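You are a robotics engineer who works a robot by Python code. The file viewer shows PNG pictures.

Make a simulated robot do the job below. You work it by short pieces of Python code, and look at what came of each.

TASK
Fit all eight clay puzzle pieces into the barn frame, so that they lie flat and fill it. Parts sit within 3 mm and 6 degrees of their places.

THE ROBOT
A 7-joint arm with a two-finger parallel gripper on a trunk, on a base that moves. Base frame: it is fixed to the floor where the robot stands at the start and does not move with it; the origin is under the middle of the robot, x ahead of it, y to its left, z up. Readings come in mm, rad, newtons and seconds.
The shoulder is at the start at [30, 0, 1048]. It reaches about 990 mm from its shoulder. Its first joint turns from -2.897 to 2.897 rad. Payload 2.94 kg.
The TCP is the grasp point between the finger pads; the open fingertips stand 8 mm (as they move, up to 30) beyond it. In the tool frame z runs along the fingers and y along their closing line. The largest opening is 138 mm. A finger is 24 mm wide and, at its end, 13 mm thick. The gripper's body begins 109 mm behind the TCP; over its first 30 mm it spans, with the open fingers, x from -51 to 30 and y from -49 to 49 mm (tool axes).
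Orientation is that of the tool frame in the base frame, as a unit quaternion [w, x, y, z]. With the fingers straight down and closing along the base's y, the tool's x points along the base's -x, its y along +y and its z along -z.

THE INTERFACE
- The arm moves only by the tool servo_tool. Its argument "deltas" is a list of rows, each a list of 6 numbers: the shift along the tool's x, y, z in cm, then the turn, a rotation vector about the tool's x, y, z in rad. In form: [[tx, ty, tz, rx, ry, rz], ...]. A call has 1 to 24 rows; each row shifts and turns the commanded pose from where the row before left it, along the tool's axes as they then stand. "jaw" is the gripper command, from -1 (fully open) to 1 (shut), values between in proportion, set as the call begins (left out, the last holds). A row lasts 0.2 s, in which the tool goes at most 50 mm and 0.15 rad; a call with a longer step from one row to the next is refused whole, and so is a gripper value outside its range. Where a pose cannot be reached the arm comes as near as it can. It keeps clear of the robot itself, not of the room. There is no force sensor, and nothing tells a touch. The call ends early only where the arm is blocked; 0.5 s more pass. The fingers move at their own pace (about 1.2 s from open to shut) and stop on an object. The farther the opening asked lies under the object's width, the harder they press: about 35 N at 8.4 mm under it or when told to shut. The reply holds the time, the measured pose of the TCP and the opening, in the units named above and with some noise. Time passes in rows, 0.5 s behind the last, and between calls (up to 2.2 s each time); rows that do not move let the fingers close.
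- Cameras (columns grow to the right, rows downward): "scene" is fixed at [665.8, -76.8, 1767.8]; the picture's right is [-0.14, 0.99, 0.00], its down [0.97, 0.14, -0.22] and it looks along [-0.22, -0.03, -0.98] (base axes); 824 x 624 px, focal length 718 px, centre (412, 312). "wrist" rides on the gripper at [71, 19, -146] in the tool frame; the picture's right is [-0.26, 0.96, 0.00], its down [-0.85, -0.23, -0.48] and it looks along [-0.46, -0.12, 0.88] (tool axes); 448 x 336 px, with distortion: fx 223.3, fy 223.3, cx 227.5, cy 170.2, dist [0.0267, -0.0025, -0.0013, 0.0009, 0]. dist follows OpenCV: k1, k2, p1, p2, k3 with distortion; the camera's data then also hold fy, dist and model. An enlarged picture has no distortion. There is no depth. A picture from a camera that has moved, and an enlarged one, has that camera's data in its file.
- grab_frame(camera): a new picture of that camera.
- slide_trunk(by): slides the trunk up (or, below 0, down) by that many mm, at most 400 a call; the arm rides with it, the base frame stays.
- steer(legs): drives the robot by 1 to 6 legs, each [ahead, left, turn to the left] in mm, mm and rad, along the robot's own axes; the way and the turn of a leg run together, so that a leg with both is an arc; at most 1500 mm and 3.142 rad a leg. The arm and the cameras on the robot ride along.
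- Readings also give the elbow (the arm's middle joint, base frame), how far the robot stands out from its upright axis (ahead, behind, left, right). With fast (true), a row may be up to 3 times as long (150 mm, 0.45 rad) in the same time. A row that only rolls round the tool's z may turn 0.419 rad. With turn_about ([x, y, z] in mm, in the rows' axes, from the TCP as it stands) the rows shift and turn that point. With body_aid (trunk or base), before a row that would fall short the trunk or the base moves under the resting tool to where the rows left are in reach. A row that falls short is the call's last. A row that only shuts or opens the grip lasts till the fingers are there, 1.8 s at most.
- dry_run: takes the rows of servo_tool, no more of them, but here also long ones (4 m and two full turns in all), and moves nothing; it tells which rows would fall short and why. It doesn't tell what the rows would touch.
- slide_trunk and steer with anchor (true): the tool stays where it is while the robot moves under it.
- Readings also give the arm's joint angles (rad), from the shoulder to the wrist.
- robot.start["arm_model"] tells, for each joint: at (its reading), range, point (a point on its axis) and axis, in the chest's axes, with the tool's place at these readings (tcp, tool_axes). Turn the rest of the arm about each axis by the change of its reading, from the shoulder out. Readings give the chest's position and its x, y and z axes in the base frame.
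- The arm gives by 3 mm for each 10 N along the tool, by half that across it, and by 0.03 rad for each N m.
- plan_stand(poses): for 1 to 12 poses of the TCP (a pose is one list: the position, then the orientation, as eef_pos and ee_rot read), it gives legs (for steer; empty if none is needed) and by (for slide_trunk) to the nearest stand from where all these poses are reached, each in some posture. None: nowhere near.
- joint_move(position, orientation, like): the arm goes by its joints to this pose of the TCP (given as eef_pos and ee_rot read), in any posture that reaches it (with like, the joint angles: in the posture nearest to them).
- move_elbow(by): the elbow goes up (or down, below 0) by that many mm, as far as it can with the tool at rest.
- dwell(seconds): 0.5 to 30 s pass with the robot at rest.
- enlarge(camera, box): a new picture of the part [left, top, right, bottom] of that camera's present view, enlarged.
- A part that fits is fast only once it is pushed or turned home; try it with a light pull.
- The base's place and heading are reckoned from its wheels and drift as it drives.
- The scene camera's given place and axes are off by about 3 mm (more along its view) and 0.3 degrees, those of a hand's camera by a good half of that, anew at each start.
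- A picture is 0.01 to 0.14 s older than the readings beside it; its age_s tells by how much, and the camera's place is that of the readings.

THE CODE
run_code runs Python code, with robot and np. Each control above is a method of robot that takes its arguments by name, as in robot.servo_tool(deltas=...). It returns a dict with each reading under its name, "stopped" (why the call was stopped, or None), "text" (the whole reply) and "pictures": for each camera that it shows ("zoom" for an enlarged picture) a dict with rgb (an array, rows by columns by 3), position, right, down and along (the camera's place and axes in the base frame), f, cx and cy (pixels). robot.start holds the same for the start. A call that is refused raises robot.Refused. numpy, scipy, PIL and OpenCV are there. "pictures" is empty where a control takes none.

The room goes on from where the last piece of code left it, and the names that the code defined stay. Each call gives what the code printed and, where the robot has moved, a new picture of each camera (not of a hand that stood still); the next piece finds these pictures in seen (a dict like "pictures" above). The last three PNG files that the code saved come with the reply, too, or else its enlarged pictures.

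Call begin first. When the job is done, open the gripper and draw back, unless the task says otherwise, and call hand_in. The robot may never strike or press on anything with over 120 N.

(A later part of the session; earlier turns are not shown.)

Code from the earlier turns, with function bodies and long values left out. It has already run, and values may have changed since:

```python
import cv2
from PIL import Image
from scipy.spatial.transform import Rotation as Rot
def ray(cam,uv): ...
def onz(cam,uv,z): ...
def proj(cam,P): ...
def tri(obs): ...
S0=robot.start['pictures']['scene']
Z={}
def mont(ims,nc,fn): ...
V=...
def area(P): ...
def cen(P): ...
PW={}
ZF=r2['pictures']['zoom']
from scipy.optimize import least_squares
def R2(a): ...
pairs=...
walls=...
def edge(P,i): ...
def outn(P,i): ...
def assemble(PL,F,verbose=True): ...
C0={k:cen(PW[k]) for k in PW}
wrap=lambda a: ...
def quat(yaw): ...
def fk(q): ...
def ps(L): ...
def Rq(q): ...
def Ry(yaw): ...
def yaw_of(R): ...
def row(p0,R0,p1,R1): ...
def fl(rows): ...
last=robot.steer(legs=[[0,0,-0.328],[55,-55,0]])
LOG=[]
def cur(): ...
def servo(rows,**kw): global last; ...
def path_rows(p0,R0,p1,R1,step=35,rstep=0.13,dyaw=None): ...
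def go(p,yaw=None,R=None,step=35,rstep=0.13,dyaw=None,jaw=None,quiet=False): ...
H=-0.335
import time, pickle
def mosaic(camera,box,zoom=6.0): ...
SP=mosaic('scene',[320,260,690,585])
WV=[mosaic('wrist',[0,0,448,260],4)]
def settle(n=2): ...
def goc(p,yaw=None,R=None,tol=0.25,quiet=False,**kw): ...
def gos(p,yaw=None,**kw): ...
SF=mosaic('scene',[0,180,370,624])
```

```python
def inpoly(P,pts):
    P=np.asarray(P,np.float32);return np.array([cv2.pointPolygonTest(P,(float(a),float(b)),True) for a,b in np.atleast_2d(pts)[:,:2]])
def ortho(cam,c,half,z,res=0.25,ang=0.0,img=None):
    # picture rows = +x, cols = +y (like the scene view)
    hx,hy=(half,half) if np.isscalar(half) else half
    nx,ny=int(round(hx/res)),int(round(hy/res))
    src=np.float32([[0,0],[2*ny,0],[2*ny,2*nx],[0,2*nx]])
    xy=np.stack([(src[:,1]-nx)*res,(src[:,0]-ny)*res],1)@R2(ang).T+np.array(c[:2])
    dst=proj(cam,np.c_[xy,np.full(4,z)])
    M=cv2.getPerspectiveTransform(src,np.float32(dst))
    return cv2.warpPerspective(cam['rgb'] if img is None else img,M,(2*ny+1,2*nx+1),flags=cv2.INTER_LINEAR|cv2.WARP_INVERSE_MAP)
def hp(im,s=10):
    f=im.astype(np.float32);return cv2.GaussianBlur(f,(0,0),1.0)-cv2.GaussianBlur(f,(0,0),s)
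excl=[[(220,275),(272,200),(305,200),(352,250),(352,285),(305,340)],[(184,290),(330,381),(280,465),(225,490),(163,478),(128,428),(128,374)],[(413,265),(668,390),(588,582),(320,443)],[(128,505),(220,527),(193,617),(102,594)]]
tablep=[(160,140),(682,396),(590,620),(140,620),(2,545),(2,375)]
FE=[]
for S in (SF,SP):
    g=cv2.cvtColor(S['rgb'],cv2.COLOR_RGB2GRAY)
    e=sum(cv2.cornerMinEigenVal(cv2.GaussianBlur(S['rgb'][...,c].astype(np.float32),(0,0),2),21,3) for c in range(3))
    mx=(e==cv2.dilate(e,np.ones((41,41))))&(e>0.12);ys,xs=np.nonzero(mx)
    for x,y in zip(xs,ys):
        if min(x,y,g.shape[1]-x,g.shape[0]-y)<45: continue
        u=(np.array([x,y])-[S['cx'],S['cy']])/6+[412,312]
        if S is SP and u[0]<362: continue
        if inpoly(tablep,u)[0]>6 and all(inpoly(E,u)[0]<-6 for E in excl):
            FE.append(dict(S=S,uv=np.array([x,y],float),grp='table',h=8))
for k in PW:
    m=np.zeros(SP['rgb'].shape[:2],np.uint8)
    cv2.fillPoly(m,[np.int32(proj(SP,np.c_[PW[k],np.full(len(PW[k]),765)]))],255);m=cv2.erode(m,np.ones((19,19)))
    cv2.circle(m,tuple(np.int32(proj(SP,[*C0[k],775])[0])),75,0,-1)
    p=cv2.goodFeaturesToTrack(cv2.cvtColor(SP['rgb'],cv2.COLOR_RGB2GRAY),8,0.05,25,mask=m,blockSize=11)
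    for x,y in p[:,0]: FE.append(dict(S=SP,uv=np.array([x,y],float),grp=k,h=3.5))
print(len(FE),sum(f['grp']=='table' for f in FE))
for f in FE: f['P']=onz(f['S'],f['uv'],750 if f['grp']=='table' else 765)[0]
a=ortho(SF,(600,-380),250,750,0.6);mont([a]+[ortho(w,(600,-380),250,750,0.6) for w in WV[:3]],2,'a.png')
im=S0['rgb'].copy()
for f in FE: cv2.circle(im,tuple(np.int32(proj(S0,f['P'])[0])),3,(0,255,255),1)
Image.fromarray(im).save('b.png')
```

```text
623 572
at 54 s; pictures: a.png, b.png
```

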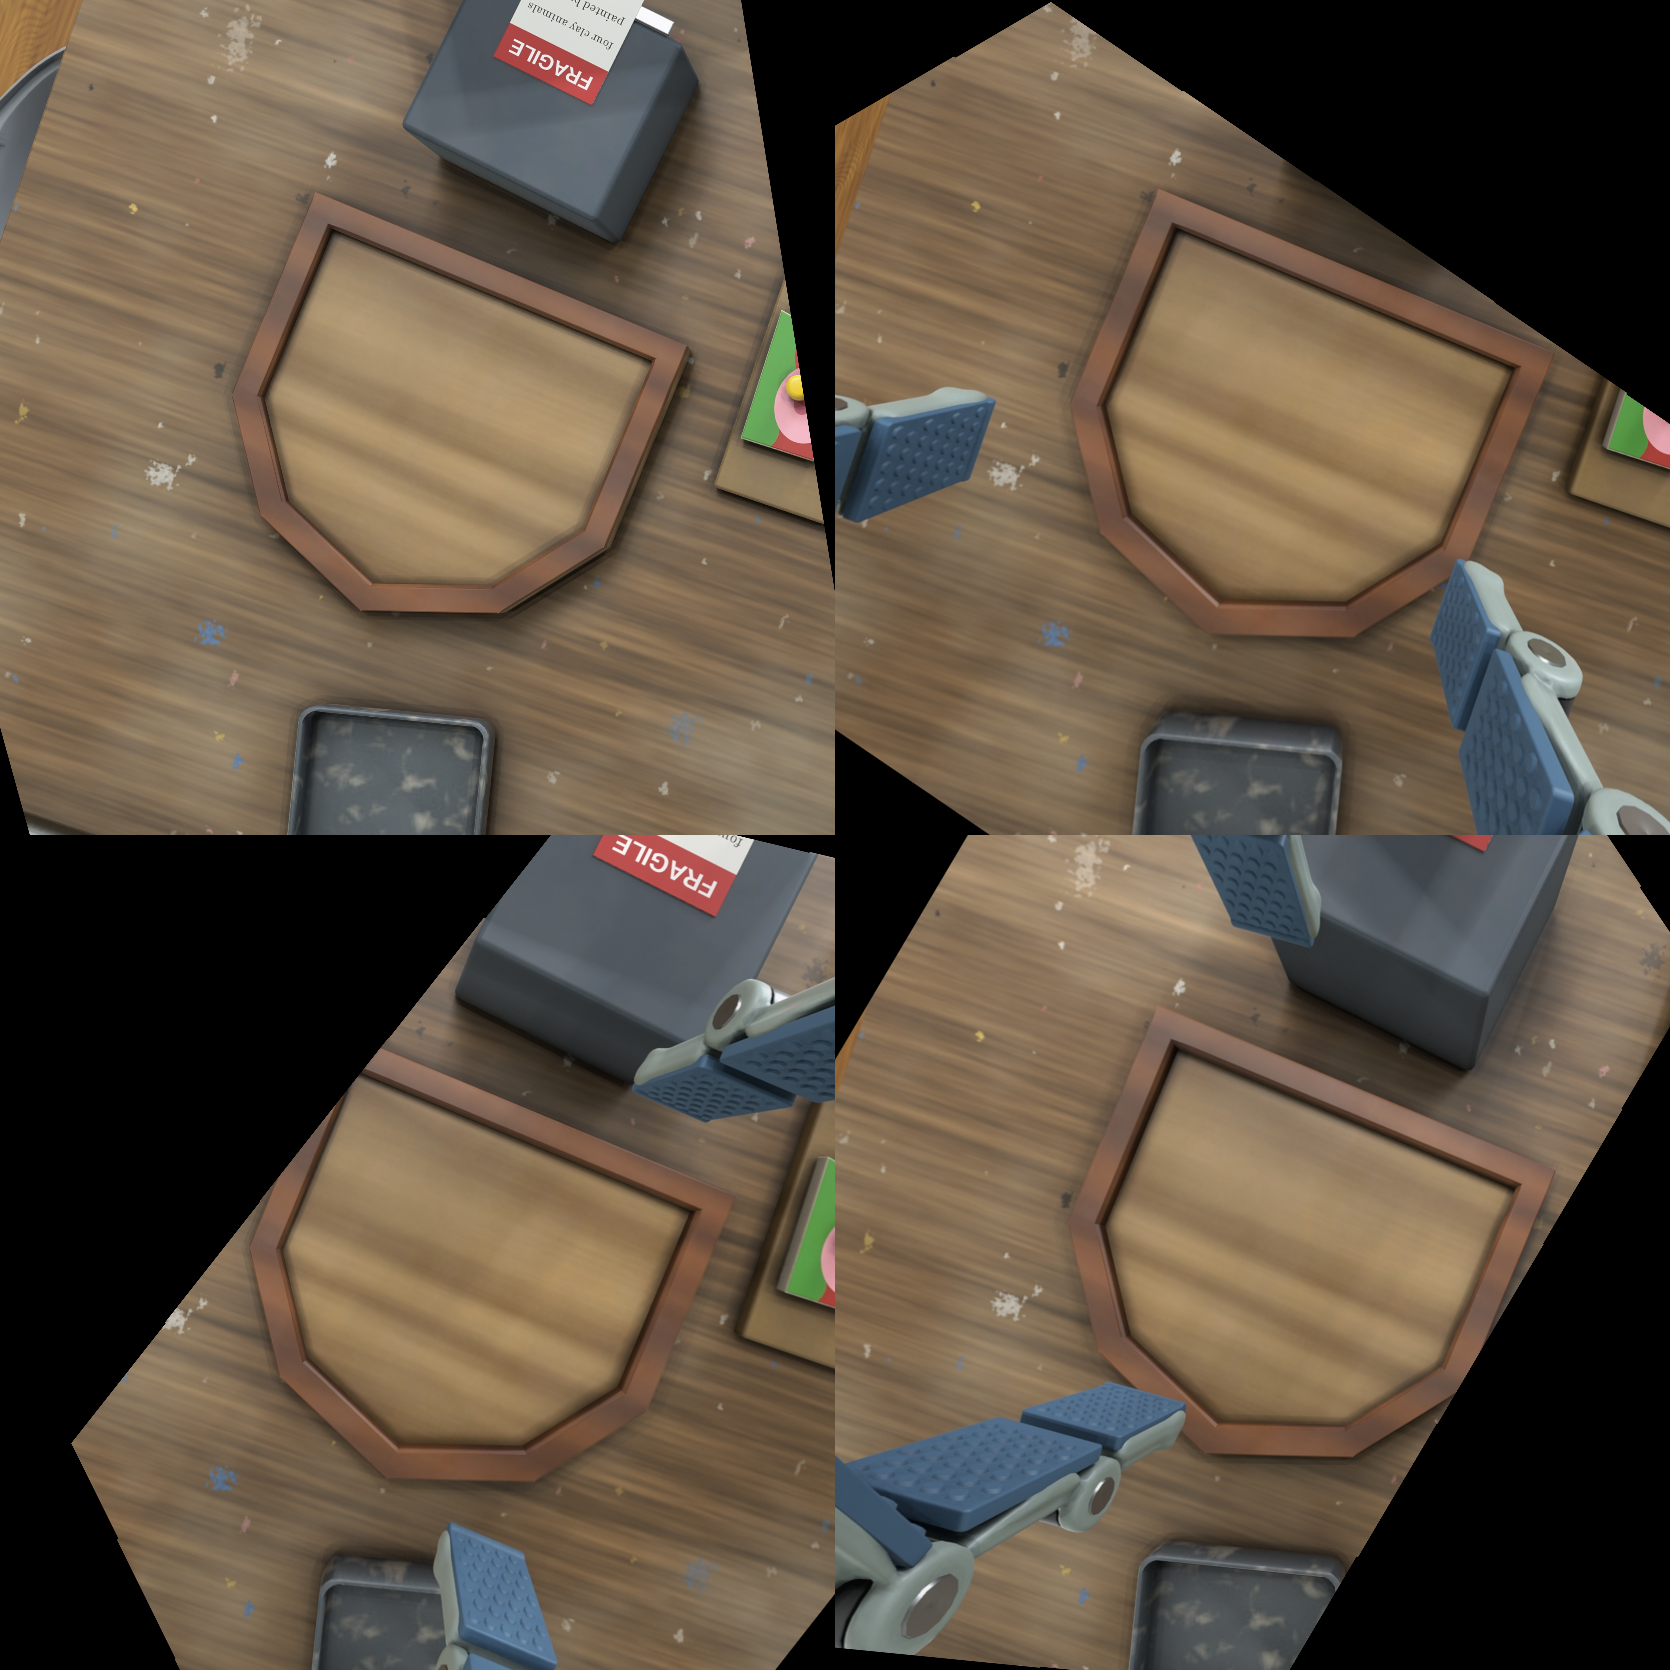

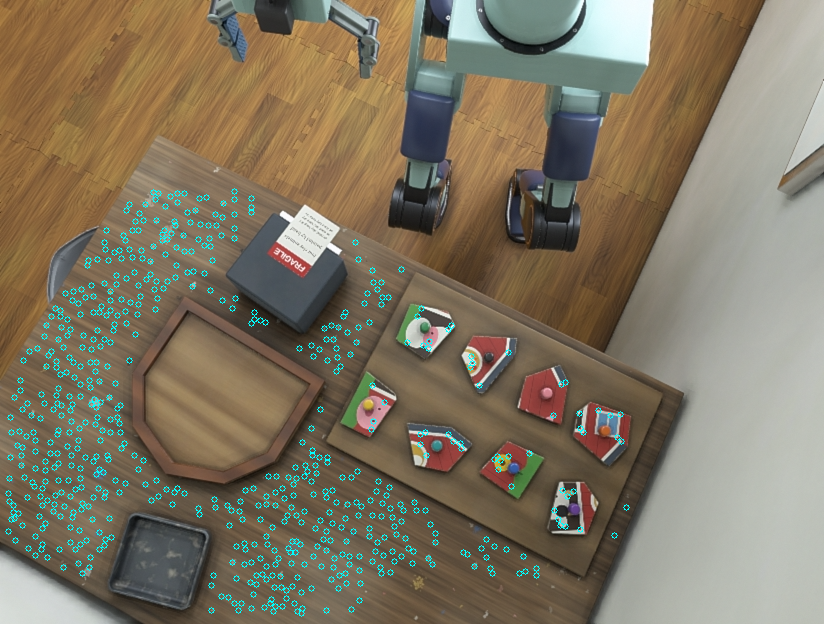

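```python
def subpix(m):
    _,v,_,(x,y)=cv2.minMaxLoc(m)
    if x<2 or y<2 or x>m.shape[1]-3 or y>m.shape[0]-3: return None
    g=np.array([m[y,x+1]-m[y,x-1],m[y+1,x]-m[y-1,x]])/2
    hxy=(m[y+1,x+1]+m[y-1,x-1]-m[y+1,x-1]-m[y-1,x+1])/4
    Hs=np.array([[m[y,x+1]+m[y,x-1]-2*v,hxy],[hxy,m[y+1,x]+m[y-1,x]-2*v]])
    if np.linalg.det(Hs)<=0: return None
    d=-np.linalg.solve(Hs,g)
    if np.abs(d).max()>1.5: return None
    return x+d[0],y+d[1],v
def withpose(c,x):
    R=Rot.from_rotvec(x[3:6]).as_matrix();o=dict(c)
    o['position']=c['position']+x[:3]
    for k in('right','down','along'): o[k]=R@c[k]
    return o
def orthon(c):
    M=np.stack([c['right'],c['down'],c['along']],1);u,_,vt=np.linalg.svd(M);M=u@vt
    c['right'],c['down'],c['along']=M.T;return c
for c in [SP,SF]+WV: orthon(c)
def match(f,S,w,srch,res=0.25,thr=0.8):
    P=f['P'];uv=proj(w,P)[0];h,wd=w['rgb'].shape[:2]
    if (P-w['position'])@w['along']<50 or not(40<uv[0]<wd-40 and 40<uv[1]<h-40): return None
    if ray(w,uv)[0][2]>-0.55: return None
    n=int(round(f['h']/res));m=int(round(srch/res));pad=16
    t=hp(ortho(S,P,(n+pad)*res,P[2],res),8)[pad:-pad,pad:-pad];im=hp(ortho(w,P,(n+m+pad)*res,P[2],res),8)[pad:-pad,pad:-pad]
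    s=subpix(cv2.matchTemplate(im,t,cv2.TM_CCOEFF_NORMED))
    if s is None or s[2]<thr: return None
    return proj(w,P+np.array([(s[1]-m)*res,(s[0]-m)*res,0]))[0]
for f in FE:
    t=ortho(f['S'],f['P'],8,f['P'][2]).astype(np.float32)
    t=cv2.GaussianBlur(t,(0,0),2);gx=np.gradient(t,axis=1).ravel();gy=np.gradient(t,axis=0).ravel()
    f['str']=np.linalg.eigvalsh(np.cov([gx,gy]))[0]
tb=sorted([f for f in FE if f['grp']=='table'],key=lambda f:-f['str'])
FE=tb[:170]+[f for f in FE if f['grp']!='table']
print(tb[0]['str'],tb[100]['str'],tb[170]['str'])
OBS=[(i,j,uv) for j,w in enumerate(WV) for i,f in enumerate(FE) for uv in [match(f,f['S'],w,14,thr=0.75)] if uv is not None]
print([sum(o[1]==j for o in OBS) for j in range(len(WV))])
def setP(xs,zt,zp):
    cams={id(S):withpose(S,xs) for S in(SF,SP)}
    P=np.zeros((len(FE),3))
    for S in (SF,SP):
        idx=[i for i,f in enumerate(FE) if f['S'] is S]
        z=np.array([zt if FE[i]['grp']=='table' else zp for i in idx])[:,None]
        P[idx]=onz(cams[id(S)],np.array([FE[i]['uv'] for i in idx]),z)
    return P
def camR(w): return np.stack([w['right'],w['down'],w['along']],1)
def wpose(w,he,x):
    M=camR(w);return withpose(w,np.r_[M@he[:3]+x[:3],M@he[3:]+x[3:]])
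def BA(OBS,x0=None):
    nv=len(WV)
    grp=[(np.array([o[0] for o in OBS if o[1]==j],int),np.array([o[2] for o in OBS if o[1]==j])) for j in range(nv)]
    def res(x,full=False):
        xs=x[:6]*[1,1,1,.001,.001,.001];he=x[6:12]*[1,1,1,.001,.001,.001];P=setP(xs,x[12],x[13]);r=[]
        for j,(idx,uv) in enumerate(grp):
            w=wpose(WV[j],he,x[14+6*j:20+6*j]*[1,1,1,.001,.001,.001]);r.append(((proj(w,P[idx])-uv)/0.5).ravel())
        r=np.concatenate(r)
        if full: return r*0.5
        r=np.sign(r)*np.sqrt(2*np.log1p(r*r/2))
        return np.r_[r,x[:6]/[8,8,8,10,10,10],x[6:12]/[2,2,2,4,4,4],x[14:]/np.tile([1,1,1,2.5,2.5,2.5],nv)]
    if x0 is None: x0=np.zeros(14+6*nv);x0[12:14]=750,765
    s=least_squares(res,x0,x_scale=1.0)
    return s.x,res(s.x,True)
X,rr=BA(OBS)
print('scene',X[:6],'he',X[6:12],'z',X[12:14]);print(X[14:].reshape(-1,6));print(np.median(np.abs(rr)),np.mean(np.abs(rr)>2))
```

```text
7.700516142077374 0.12682493576572257 0.014869615064008287
[70, 58, 70, 45, 88, 84, 55, 70]
scene [ 1.11  1.85 -6.46  2.58  0.25 -3.22] he [ 2.21 -0.24 -0.61 -2.64  1.53  1.58] z [759.5  778.49]
[[ 0.52 -0.19  0.42 -0.54 -0.7  -1.23]
 [-0.62 -0.17  0.64  0.29 -0.39 -0.35]
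 [ 0.13  0.08 -0.44  0.36 -0.41  0.46]
 [ 0.11  0.1  -0.7  -1.4  -0.1  -0.71]
 [ 0.44  0.28  0.34 -0.22  0.72  0.09]
 [-0.27  0.39 -0.33 -0.15 -0.64  0.85]
 [ 0.1  -0.27  0.23 -0.46 -0.81  0.54]
 [-0.44 -0.26 -0.06 -0.71 -0.56  0.08]]
0.08951705943036359 0.049074074074074076
at 54 s; pictures: none, as the robot has not moved
```

```python
SC=np.array([1,1,1,.001,.001,.001])
def applyX(X):
    global SFc,SPc,WC,HE,XS,ZT,ZP
    XS=X[:6]*SC;HE=X[6:12]*SC;ZT,ZP=X[12:14]
    SFc=withpose(SF,XS);SPc=withpose(SP,XS)
    WC=[wpose(w,HE,X[14+6*j:20+6*j]*SC) for j,w in enumerate(WV)]
    for f,P in zip(FE,setP(XS,ZT,ZP)): f['P']=P;f['Sc']=SFc if f['S'] is SF else SPc
applyX(X)
OBS=[(i,j,uv) for j,w in enumerate(WC) for i,f in enumerate(FE) for uv in [match(f,f['Sc'],w,1.5,thr=0.85)] if uv is not None]
X,rr=BA(OBS,X);applyX(X)
print(len(OBS),'scene',X[:6],'he',X[6:12],'z',X[12:14]);print(X[14:].reshape(-1,6));print(np.median(np.abs(rr)),np.mean(np.abs(rr)>1))
for k in PW:
    zs=[tri([(f['Sc'],f['uv'])]+[(WC[o[1]],o[2]) for o in OBS if o[0]==i])[0][2] for i,f in enumerate(FE) if f['grp']==k and sum(o[0]==i for o in OBS)>0]
    print(k,np.array(zs))
Z_={k:withpose(Z[k],XS) for k in Z}
PW={k:onz(Z_[k],np.array(V[k])+[162,62],ZP)[:,:2] for k in V};C0={k:cen(PW[k]) for k in PW}
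FW=onz(withpose(ZF,XS),[(298,108),(629,309),(514,495),(394,546),(257,521),(176,410),(177,287)],778)[:,:2]
mont([ortho(w,FW[1],16,778,0.08) for w in [SFc]+WC[:5]]+[ortho(w,FW[6],16,778,0.08) for w in [SFc]+WC[:4]],4,'a.png')
mont([ortho(w,C0['teal'],48,ZP,0.16) for w in [SPc]+WC[3:]],3,'b.png')
```

```text
557 scene [ 1.39  2.29 -6.57  2.14  0.51 -3.26] he [ 2.23 -0.24 -0.61 -2.63  1.47  1.63] z [759.52 778.53]
[[ 0.54 -0.14  0.47 -0.64 -0.54 -1.24]
 [-0.63 -0.23  0.68  0.39 -0.32 -0.19]
 [ 0.13  0.11 -0.42  0.32 -0.38  0.43]
 [ 0.13  0.08 -0.73 -1.42  0.08 -0.75]
 [ 0.41  0.29  0.31 -0.25  0.66  0.08]
 [-0.28  0.35 -0.37 -0.09 -0.7   0.82]
 [ 0.14 -0.18  0.21 -0.63 -0.73  0.5 ]
 [-0.45 -0.3  -0.05 -0.6  -0.54  0.07]]
0.07394512337074843 0.03411131059245961
green [778.54 778.55 778.6  778.59 778.51 778.61 778.5  778.63]
black [778.53 778.54 778.52 778.58 778.53]
pink [778.55 778.48 778.4 ]
orange [778.39 778.39 778.75 778.71 778.6  778.58 778.61 778.5 ]
yellow [778.53 778.54 778.64 778.38]
teal [778.54 777.79 778.54 778.82 778.54 778.53 778.19 778.68]
blue [778.55 778.44 778.39 778.49 778.67 778.12 778.53]
purple [778.33 778.52 778.56 778.52 778.6  778.67 778.46 778.58]
at 54 s; pictures: a.png, b.png
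```

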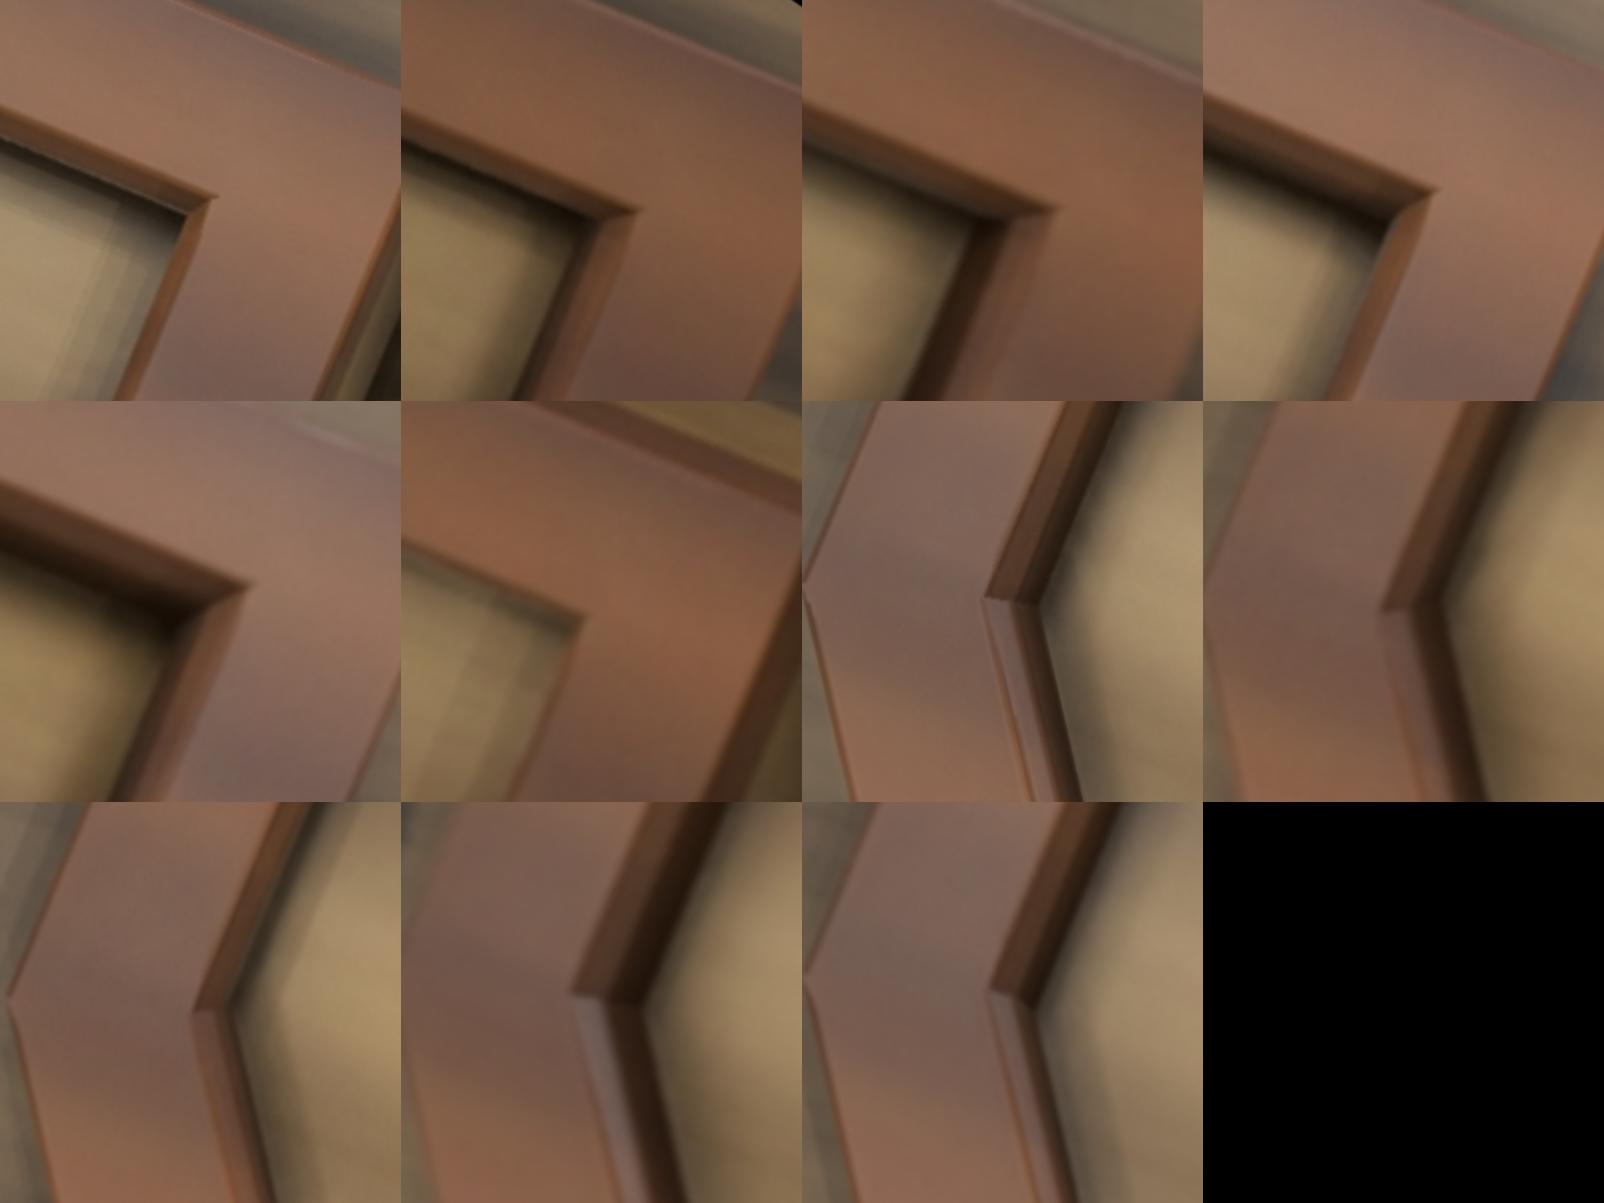

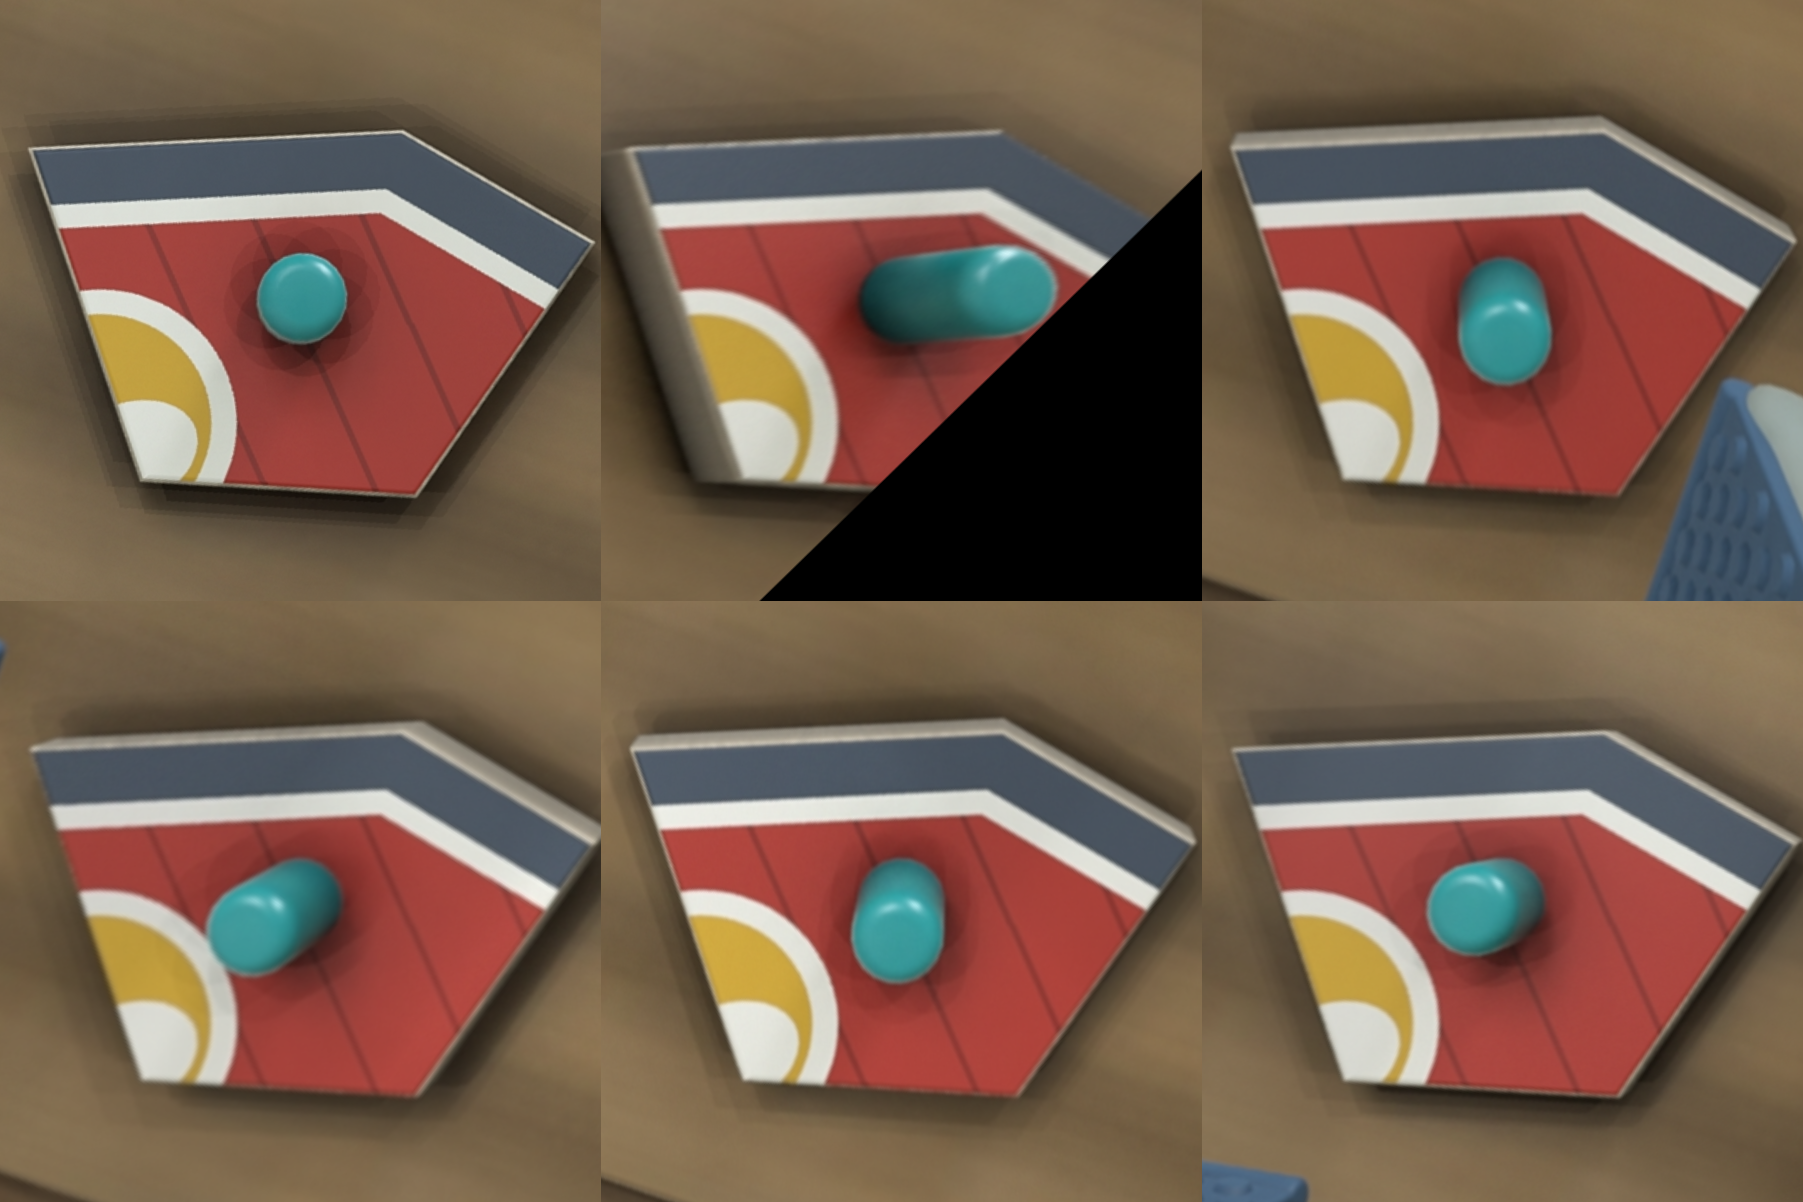

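```python
def o2w(c,half,z,res,px): 
    n=round(half/res);return np.array([c[0]+(px[1]-n)*res,c[1]+(px[0]-n)*res,z])
def tri_o(cams,c,half,z,res,pxs):
    P,e=tri([(w,proj(w,o2w(c,half,z,res,p))[0]) for w,p in zip(cams,pxs)]);return P,np.abs(e).max()
print('rim',tri_o([SFc]+WC[:4],FW[1],16,778,.08,[(217,197),(240,210),(256,209),(238,189),(256,184)]))
print('rim',tri_o([SFc]+WC[:4],FW[6],16,778,.08,[(184,196),(178,209),(193,208),(170,191),(187,187)]))
print('floor',tri_o([SFc]+WC[:4],FW[6],16,778,.08,[(238,204),(241,203),(232,207),(242,200),(233,208)]))
print('knob',tri_o([SPc]+WC[3:],C0['teal'],48,ZP,.16,[(301,298),(407,290),(303,338),(254,327),(297,336),(272,307)]),C0['teal'])
print('piece bottom',tri_o([SPc,WC[3]],C0['teal'],48,ZP,.16,[(141,481),(96,480)]))
def strip(cam,a,b,z,t0,t1,res=0.05,n=60,m=0.12):
    a=np.array(a);b=np.array(b);d=(b-a)/np.linalg.norm(b-a);nn=np.array([-d[1],d[0]])
    s=np.linspace(m,1-m,n);t=np.arange(t0,t1+1e-6,res)
    P=a+s[:,None,None]*(b-a)+t[None,:,None]*nn
    uv=proj(cam,np.c_[P.reshape(-1,2),np.full(P.size//2,z)]).reshape(n,-1,2).astype(np.float32)
    return cv2.remap(cam['rgb'].astype(np.float32),uv[...,0],uv[...,1],cv2.INTER_CUBIC),t
FW=onz(withpose(ZF,XS),[(298,108),(629,309),(514,495),(394,546),(257,521),(176,410),(177,287)],780)[:,:2]
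ims=[]
for i in range(7):
    col=[]
    for w in [SFc]+WC[:4]:
        s,t=strip(w,*edge(FW,i),780,-7,3,0.025,n=40);s=np.clip(s*1.6,0,255).astype(np.uint8);s[:4,::40]=255;s[:8,280]=(0,255,0);col.append(s)
    ims.append(np.vstack(col+[np.zeros((10,401,3),np.uint8)]))
mont(ims,3,'a.png')
```

```text
rim (array([ 568.85, -225.69,  782.45]), np.float64(0.7255945116755811))
rim (array([ 589.84, -455.99,  782.21]), np.float64(0.22978151825145687))
floor (array([ 590.21, -453.69,  777.15]), np.float64(1.6231266430024789))
knob (array([627.1 , -44.44, 792.37]), np.float64(1.5245494622331535)) [627.1  -44.48]
piece bottom (array([655.9 , -69.89, 771.52]), np.float64(0.33454694902593474))
at 54 s; pictures: a.png
```

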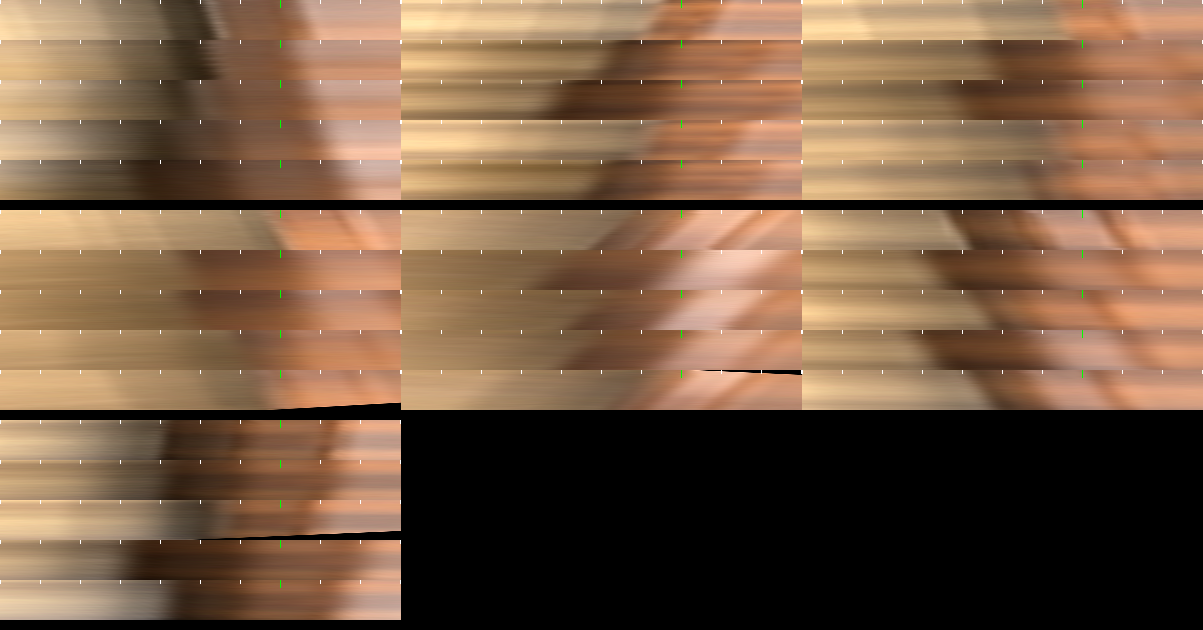

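```python
ZR=782.3
FT=onz(SFc,np.array([(423,177),(1166,623),(906,1038),(641,1154),(334,1101),(156,851),(155,572)])+[700,600],ZR)[:,:2]
print(FT,np.linalg.norm(np.roll(FT,-1,0)-FT,axis=1))
ims=[]
for i in range(7):
    col=[]
    n=outn(FT,i);mid=np.mean(edge(FT,i),0)
    sl=[]
    for w in [SFc]+WC[:4]:
        s,t=strip(w,*edge(FT,i),ZR,-8,2,0.02,n=60);s=np.clip(s*1.6,0,255).astype(np.uint8);s[:4,::50]=255;s[:8,400]=(0,255,0);col.append(s)
        sl.append((mid-w['position'][:2])@n/(w['position'][2]-ZR))
    print(i,np.round(sl,3)*100)
    ims.append(np.vstack(col+[np.zeros((10,501,3),np.uint8)]))
mont(ims,3,'a.png')
```

```text
[[ 490.53 -414.75]
 [ 568.78 -225.69]
 [ 668.37 -267.19]
 [ 701.46 -320.67]
 [ 699.76 -390.44]
 [ 651.47 -441.77]
 [ 589.78 -455.99]] [204.62 107.89  62.89  69.79  70.48  63.3  107.47]
0 [ 3.4  1.3 14.7 28.  49.4]
1 [-18.1  30.8  60.2   9.1  34.7]
2 [-10.3  45.9  62.9  13.6  22. ]
3 [ 4.1 56.3 56.5 25.5 15. ]
4 [24.5 59.6 39.9 45.1 16.4]
5 [36.2 53.  25.  58.3 25.4]
6 [39.  39.6 13.5 64.1 38.9]
at 54 s; pictures: a.png
```

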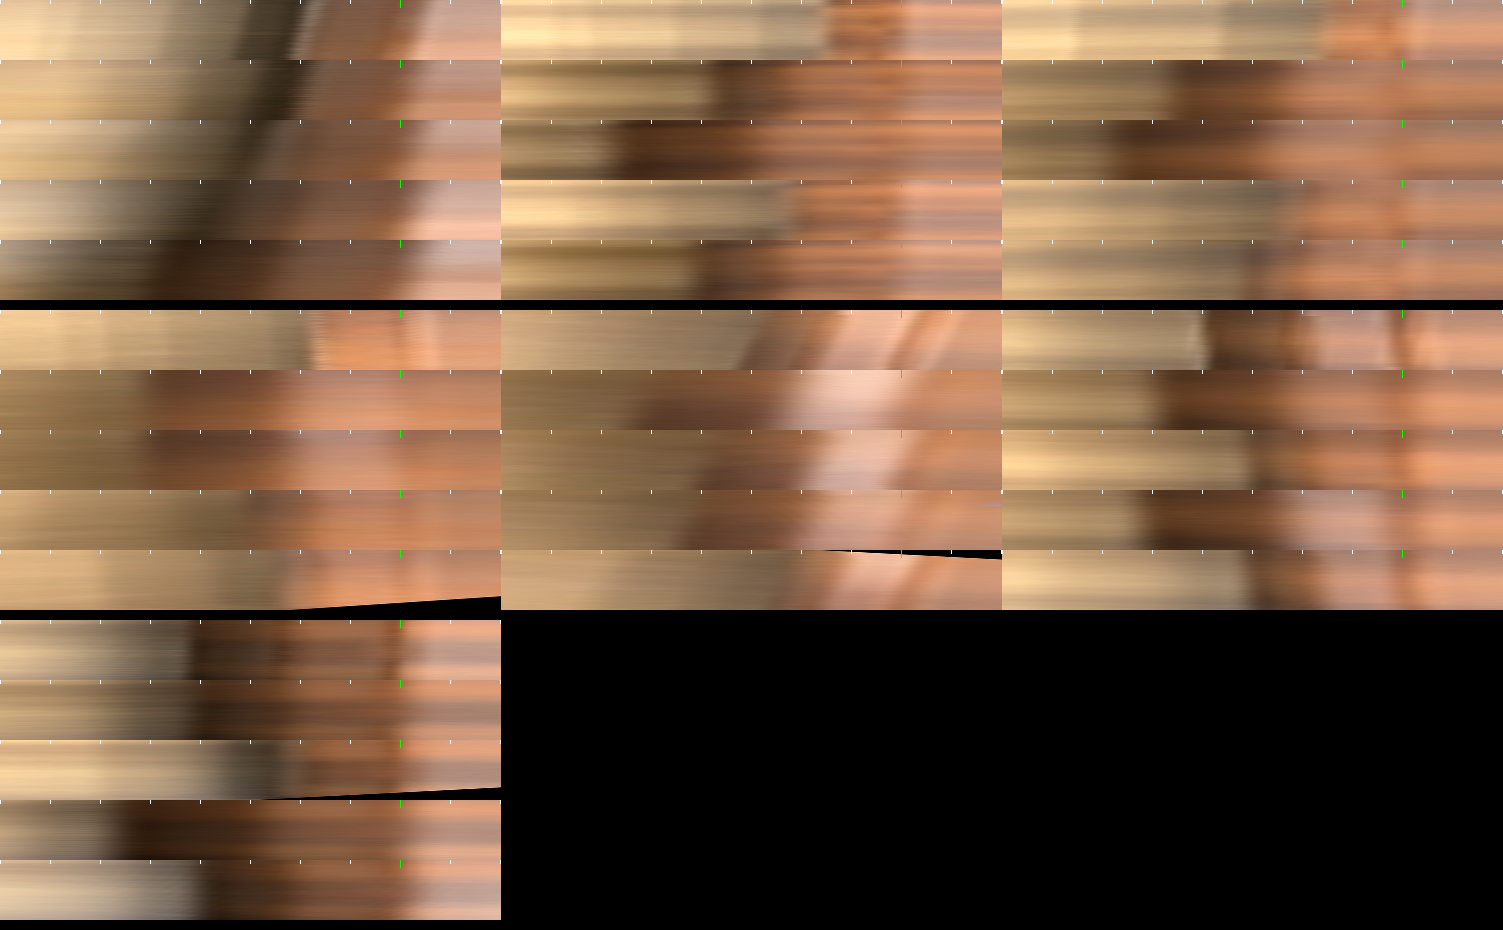

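```python
from scipy.ndimage import gaussian_filter1d as gf1
data=[]
for i in range(7):
    a,b=edge(FT,i);n=outn(FT,i)
    for j,w in enumerate([SFc]+WC[:4]):
        s,t=strip(w,a,b,ZR,-9,0,0.04,n=120,m=0.12)
        for q in range(6):
            ss=0.12+0.76*(q+0.5)/6;p=a+ss*(b-a)
            sl=(p-w['position'][:2])@n/(w['position'][2]-ZR)
            pr=s[q*20:q*20+20].mean(0)
            if pr.min()<5 or 0<sl<0.2: continue
            c=gf1((pr[:,0]-pr[:,1])/(pr[:,0]+pr[:,1]),2);Lm=gf1(pr[:,1],2)
            te=-1.6-6.5*sl if sl>0 else -1.6
            m=np.abs(t-te)<0.9
            g=-np.gradient(Lm);k=np.argmax(np.where(m,g,-9))
            if sl<0: k=np.argmax(np.where(m,np.gradient(c),-9))
            data.append((i,j,ss,sl,t[k],g[k]))
data=np.array(data)
def res(x):
    i=data[:,0].astype(int);tw=x[2*i]*(1-data[:,2])+x[2*i+1]*data[:,2]
    return tw-np.where(data[:,3]>0,x[14],1.5)*data[:,3]-data[:,4]
s=least_squares(res,np.r_[np.full(14,-1.6),6.5],loss='cauchy',f_scale=0.1)
print(s.x,np.median(np.abs(s.fun)),len(data))
def poly_from_lines(Ls):
    out=[]
    for i in range(len(Ls)):
        (a,b),(c,d)=Ls[i-1],Ls[i]
        u=np.linalg.solve(np.stack([b-a,c-d],1),c-a);out.append(a+u[0]*(b-a))
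    return np.array(out)
def offs(P,o):
    o=np.broadcast_to(o,(len(P),2))
    return poly_from_lines([(edge(P,i)[0]+outn(P,i)*o[i,0],edge(P,i)[1]+outn(P,i)*o[i,1]) for i in range(len(P))])
FI=offs(FT,s.x[:14].reshape(7,2));ZF_=ZR-s.x[14]
print(FI,np.linalg.norm(np.roll(FI,-1,0)-FI,axis=1))
ims=[]
for k in ['teal','yellow','blue']:
  for i in range(len(PW[k])):
    col=[];n=outn(PW[k],i);mid=np.mean(edge(PW[k],i),0);sl=[]
    for w in [SPc]+WC[4:]:
        st,t=strip(w,*edge(PW[k],i),ZP,-3,5,0.02,n=40);st=np.clip(st*1.2,0,255).astype(np.uint8);st[:4,::50]=255;st[:8,150]=(0,255,0);col.append(st)
        sl.append(-(mid-w['position'][:2])@n/(w['position'][2]-ZP))
    print(k,i,np.round(sl,3)*100)
    ims.append(np.vstack(col+[np.zeros((10,401,3),np.uint8)]))
mont(ims,4,'a.png')
```

```text
[-1.5  -2.09 -1.83 -1.89 -1.67 -1.77 -1.48 -1.47 -0.98 -1.72 -1.59 -1.4  -1.59 -1.65  6.52] 0.03900118618583681 156
[[ 492.55 -413.81]
 [ 570.01 -228.18]
 [ 667.42 -268.84]
 [ 699.96 -321.61]
 [ 698.29 -390.55]
 [ 650.42 -440.38]
 [ 590.23 -454.45]] [201.14 105.56  61.99  68.96  69.1   61.81 105.8 ]
teal 0 [-6.6 32.5 20.  29.3 -2.1]
teal 1 [-8.3 22.8 42.3 24.4 12.3]
teal 2 [ -3.6 -38.9  13.  -30.7   9.6]
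teal 3 [  1.2 -52.1 -45.1 -49.8 -21.1]
teal 4 [  0.8 -21.5 -71.2 -28.2 -44.9]
yellow 0 [-7.2 26.8 45.7 28.3 15.8]
yellow 1 [-0.6 25.7 73.3 32.  46. ]
yellow 2 [ 7.4  6.2 60.4 14.7 53.1]
yellow 3 [  1.9 -48.6 -55.9 -48.4 -28. ]
yellow 4 [-11.6 -29.9 -86.  -38.5 -74. ]
blue 0 [-9.4 22.6 29.1 22.2  1.3]
blue 1 [-13.9 -67.6 -12.5 -59.2 -20.5]
blue 2 [  5.4 -34.1 -50.1 -35.2 -20.6]
blue 3 [ 6.7 50.8 -0.6 42.7  2.2]
at 54 s; pictures: a.png
```

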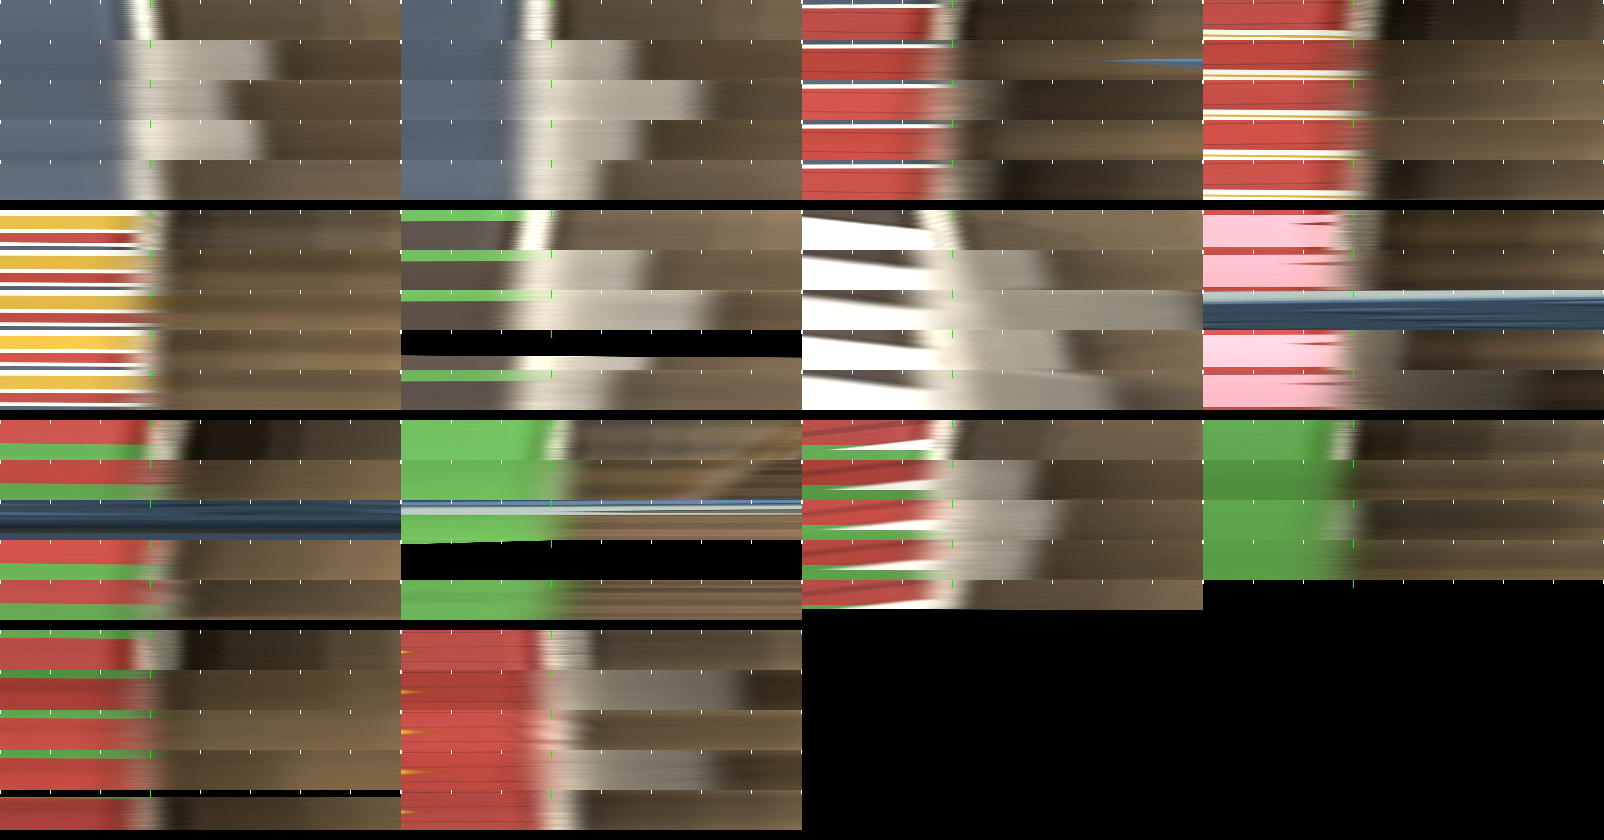

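```python
def fit_paint(cam,P,z,srch=1.2):
    o=[]
    for i in range(len(P)):
        a,b=edge(P,i);L=np.linalg.norm(b-a);m=1.5/L;n=int(L*2)
        st,t=strip(cam,a,b,z,-2.5,2.0,0.04,n=n,m=m);ss=np.linspace(m,1-m,n)
        st=gf1(st,1.0,axis=0);pts=[]
        for q in range(n):
            B=st[q,:,1]+st[q,:,2];inn=B[(t>-1.9)&(t<-1.3)]
            if inn.mean()>245 or inn.std()>8: continue
            g=np.gradient(gf1(B,1.5));g[np.abs(t+0.3)>srch]=0;k=np.argmax(g)
            if g[k]<3 or k in(0,len(t)-1): continue
            d=(g[k-1]-g[k+1])/(2*(g[k-1]-2*g[k]+g[k+1]))
            pts.append((ss[q],t[k]+d*0.04))
        pts=np.array(pts)
        if len(pts)<5: o.append((np.nan,np.nan));continue
        r=least_squares(lambda x:np.r_[x[0]*(1-pts[:,0])+x[1]*pts[:,0]-pts[:,1],0.03*(x[0]-x[1])],[-.3,-.3],loss='cauchy',f_scale=0.05)
        o.append(r.x)
    return np.array(o)
PO={}
for k in PW:
    o=fit_paint(SPc,PW[k],ZP);print(k,o.ravel())
    o=np.where(np.isnan(o),-0.45,o)
    PO[k]=offs(PW[k],o+0.58)
C0={k:cen(PO[k]) for k in PO};PL={k:PO[k]-C0[k] for k in PO}
T,Q=assemble(PL,FI)
for k in T: print(k,C0[k],T[k][:2],np.degrees(wrap(T[k][2])))
for a,i,b,j in pairs:
    a0,a1=edge(Q[a],i);b0,b1=edge(Q[b],j);n=(outn(Q[a],i)-outn(Q[b],j))/2
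    print(a,b,np.array([(b1-a0)@n,(b0-a1)@n]))
for a,i,j in walls: print(a,j,np.array([(FI[j]-p)@outn(FI,j) for p in edge(Q[a],i)]))
bc=onz(SPc,(2*21,2*546),771)[0]
mont([ortho(w,bc,12,771,0.06) for w in [SPc,WC[0],WC[1],WC[3],WC[4],WC[6]]],3,'a.png')
```

```text
green [-0.25 -0.35 -0.58 -0.39 -0.49 -0.23 -0.12 -0.21   nan   nan]
black [-0.22 -0.39 -0.5  -0.63 -0.45 -0.37 -0.42 -0.    0.16 -0.28 -0.57 -0.04]
pink [-0.34 -0.24 -0.57 -0.19 -0.34 -0.37 -0.02 -0.13 -0.62 -0.59]
orange [-0.37 -0.48 -0.42 -0.35 -0.34 -0.38 -0.34 -0.33 -0.58 -0.92 -0.94 -0.62]
yellow [-0.51 -0.71   nan   nan -0.41 -0.52 -0.   -0.11  0.03 -0.16]
teal [-0.41 -0.29 -0.52 -0.55 -0.33 -0.48 -0.08 -0.18 -0.33 -0.33]
blue [-0.38 -0.56 -0.36 -0.47 -0.34 -0.33 -0.25 -0.15]
purple [-0.35 -0.61 -0.53 -0.48 -0.43 -0.31   nan   nan -0.21 -0.05 -0.16 -0.72]
gaps [0.09 1.39] rms 0.07704199177008268 max 0.2798692566765983
green [470.46 -82.31] [ 564.77 -326.57] -98.71279127594572
black [499.52   9.93] [ 672.62 -349.53] -58.73242496149911
pink [536.99  93.43] [ 579.52 -418.44] 161.29335032341157
orange [576.05 175.68] [ 639.27 -296.46] -20.559828194163323
yellow [ 586.41 -143.33] [ 531.14 -387.67] -94.74549615715499
teal [627.18 -44.57] [ 642.92 -407.84] 133.42010535760969
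blue [642.01  59.88] [ 585.09 -267.84] 93.9474771045183
purple [682.88 144.66] [ 607.08 -361.26] -123.65779176997401
blue green [0.06 0.19]
blue orange [ 0.   -0.06]
green orange [0.18 0.19]
green purple [0.08 0.17]
green yellow [0.2  0.16]
yellow purple [-0.19  0.16]
yellow pink [0.07 0.04]
orange black [0.03 0.01]
orange purple [0.17 0.09]
pink teal [-0.03  0.05]
pink purple [0.28 0.2 ]
purple black [0.08 0.13]
purple teal [0.05 0.03]
black teal [-0.04  0.12]
blue 0 [1.32 1.24]
green 0 [1.44 1.49]
yellow 0 [1.29 1.3 ]
blue 1 [1.43 1.38]
orange 1 [1.47 1.46]
orange 2 [1.4  1.42]
black 2 [1.39 1.4 ]
black 3 [1.39 1.31]
black 4 [1.37 1.36]
teal 4 [1.23 1.3 ]
teal 5 [1.42 1.4 ]
pink 5 [1.41 1.43]
pink 6 [1.44 1.5 ]
yellow 6 [1.45 1.39]
at 54 s; pictures: a.png
```

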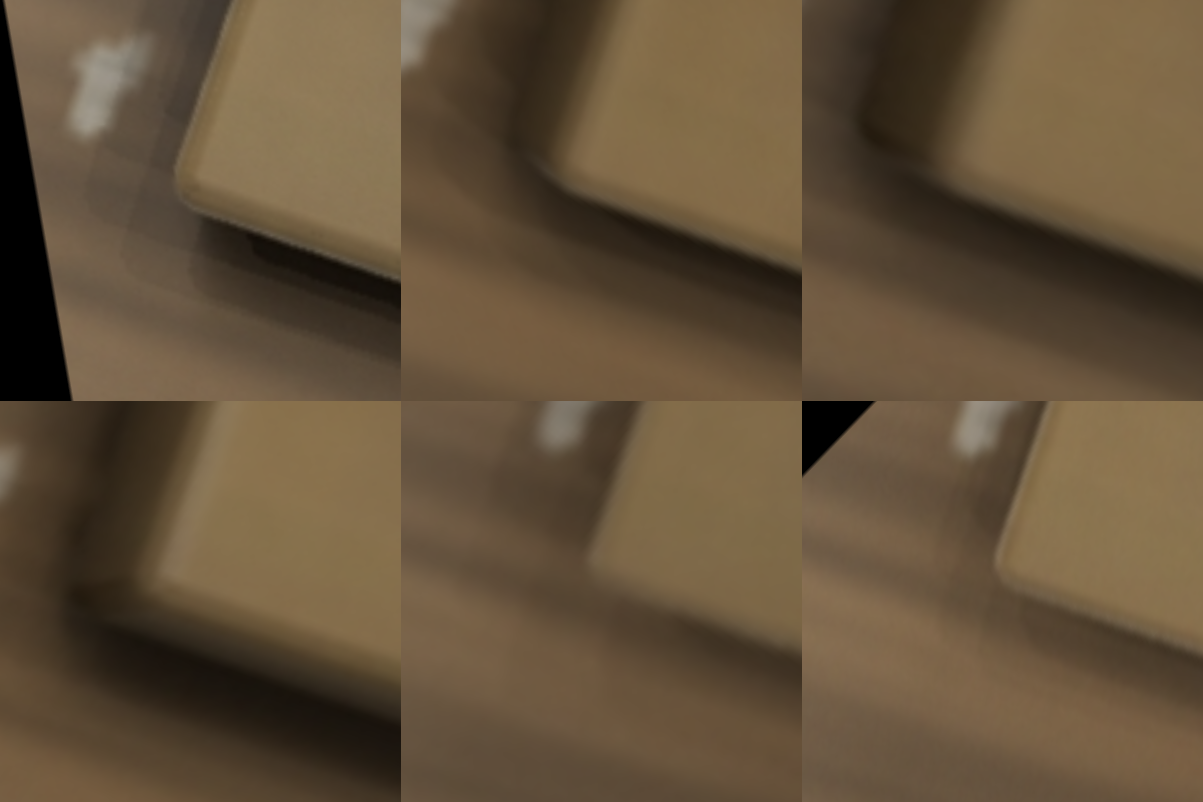

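```python
def jaw_of(o): return float(np.clip(1-2*o/138.0,-1,1))
def setjaw(o,n=3):
    r=servo([[0]*6]*n,jaw=jaw_of(o));settle(1);return last['opening']
gos([570,-60,930],H,dyaw=1.4)
Rt=Rot.from_euler('z',H)*Rot.from_euler('y',-0.75)*Ry(0)
gos([600,-100,930],R=Rt)
G={}
ims=[]
for o in (26,14):
    print(setjaw(o))
    p,R=cur();uv=proj(withpose(S0,XS),p+R.apply([0,0,5]))[0]
    z=withpose(robot.enlarge(camera='scene',box=[int(uv[0])-68,int(uv[1])-52,int(uv[0])+69,int(uv[1])+52])['pictures']['zoom'],XS)
    w=mosaic('wrist',[150,90,310,260],6)
    G[o]=(z,w,p,R,last['opening'])
    im=z['rgb'].copy()
    for zz in (0,10,20,30):
        for x in(-12,):
            a,b=proj(z,p+R.apply([[x,-o/2,zz],[x,o/2,zz]]));cv2.line(im,tuple(np.int32(a)),tuple(np.int32(b)),(255,255,0),1)
    wc=wpose(w,HE,np.zeros(6));im2=w['rgb'].copy()
    for zz in (0,10,20,30):
        pts=proj(wc,p+R.apply([[12,-o/2,zz],[12,o/2,zz],[-12,o/2,zz],[-12,-o/2,zz]]));cv2.polylines(im2,[np.int32(pts)],True,(255,255,0),1)
    mont([im,im2],2,f'g{o}.png')
```

```text
at [571.2 -59.9 930.7] err [1.2 0.1 0.7] rot err deg [ 0.09 -0.13  0.19] open 137.9 q [-0.744, 0.508, -0.499, 1.656, 0.274, 1.047, 0.159]
at [598.4 -98.7 930.5] err [-1.6  1.3  0.5] rot err deg [0.34 0.09 0.14] open 137.9 q [-1.269, 0.401, -0.939, 2.234, -0.068, -0.026, 0.553]
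26.2
13.9
at 63 s; pictures: scene, wrist, g26.png, g14.png
```

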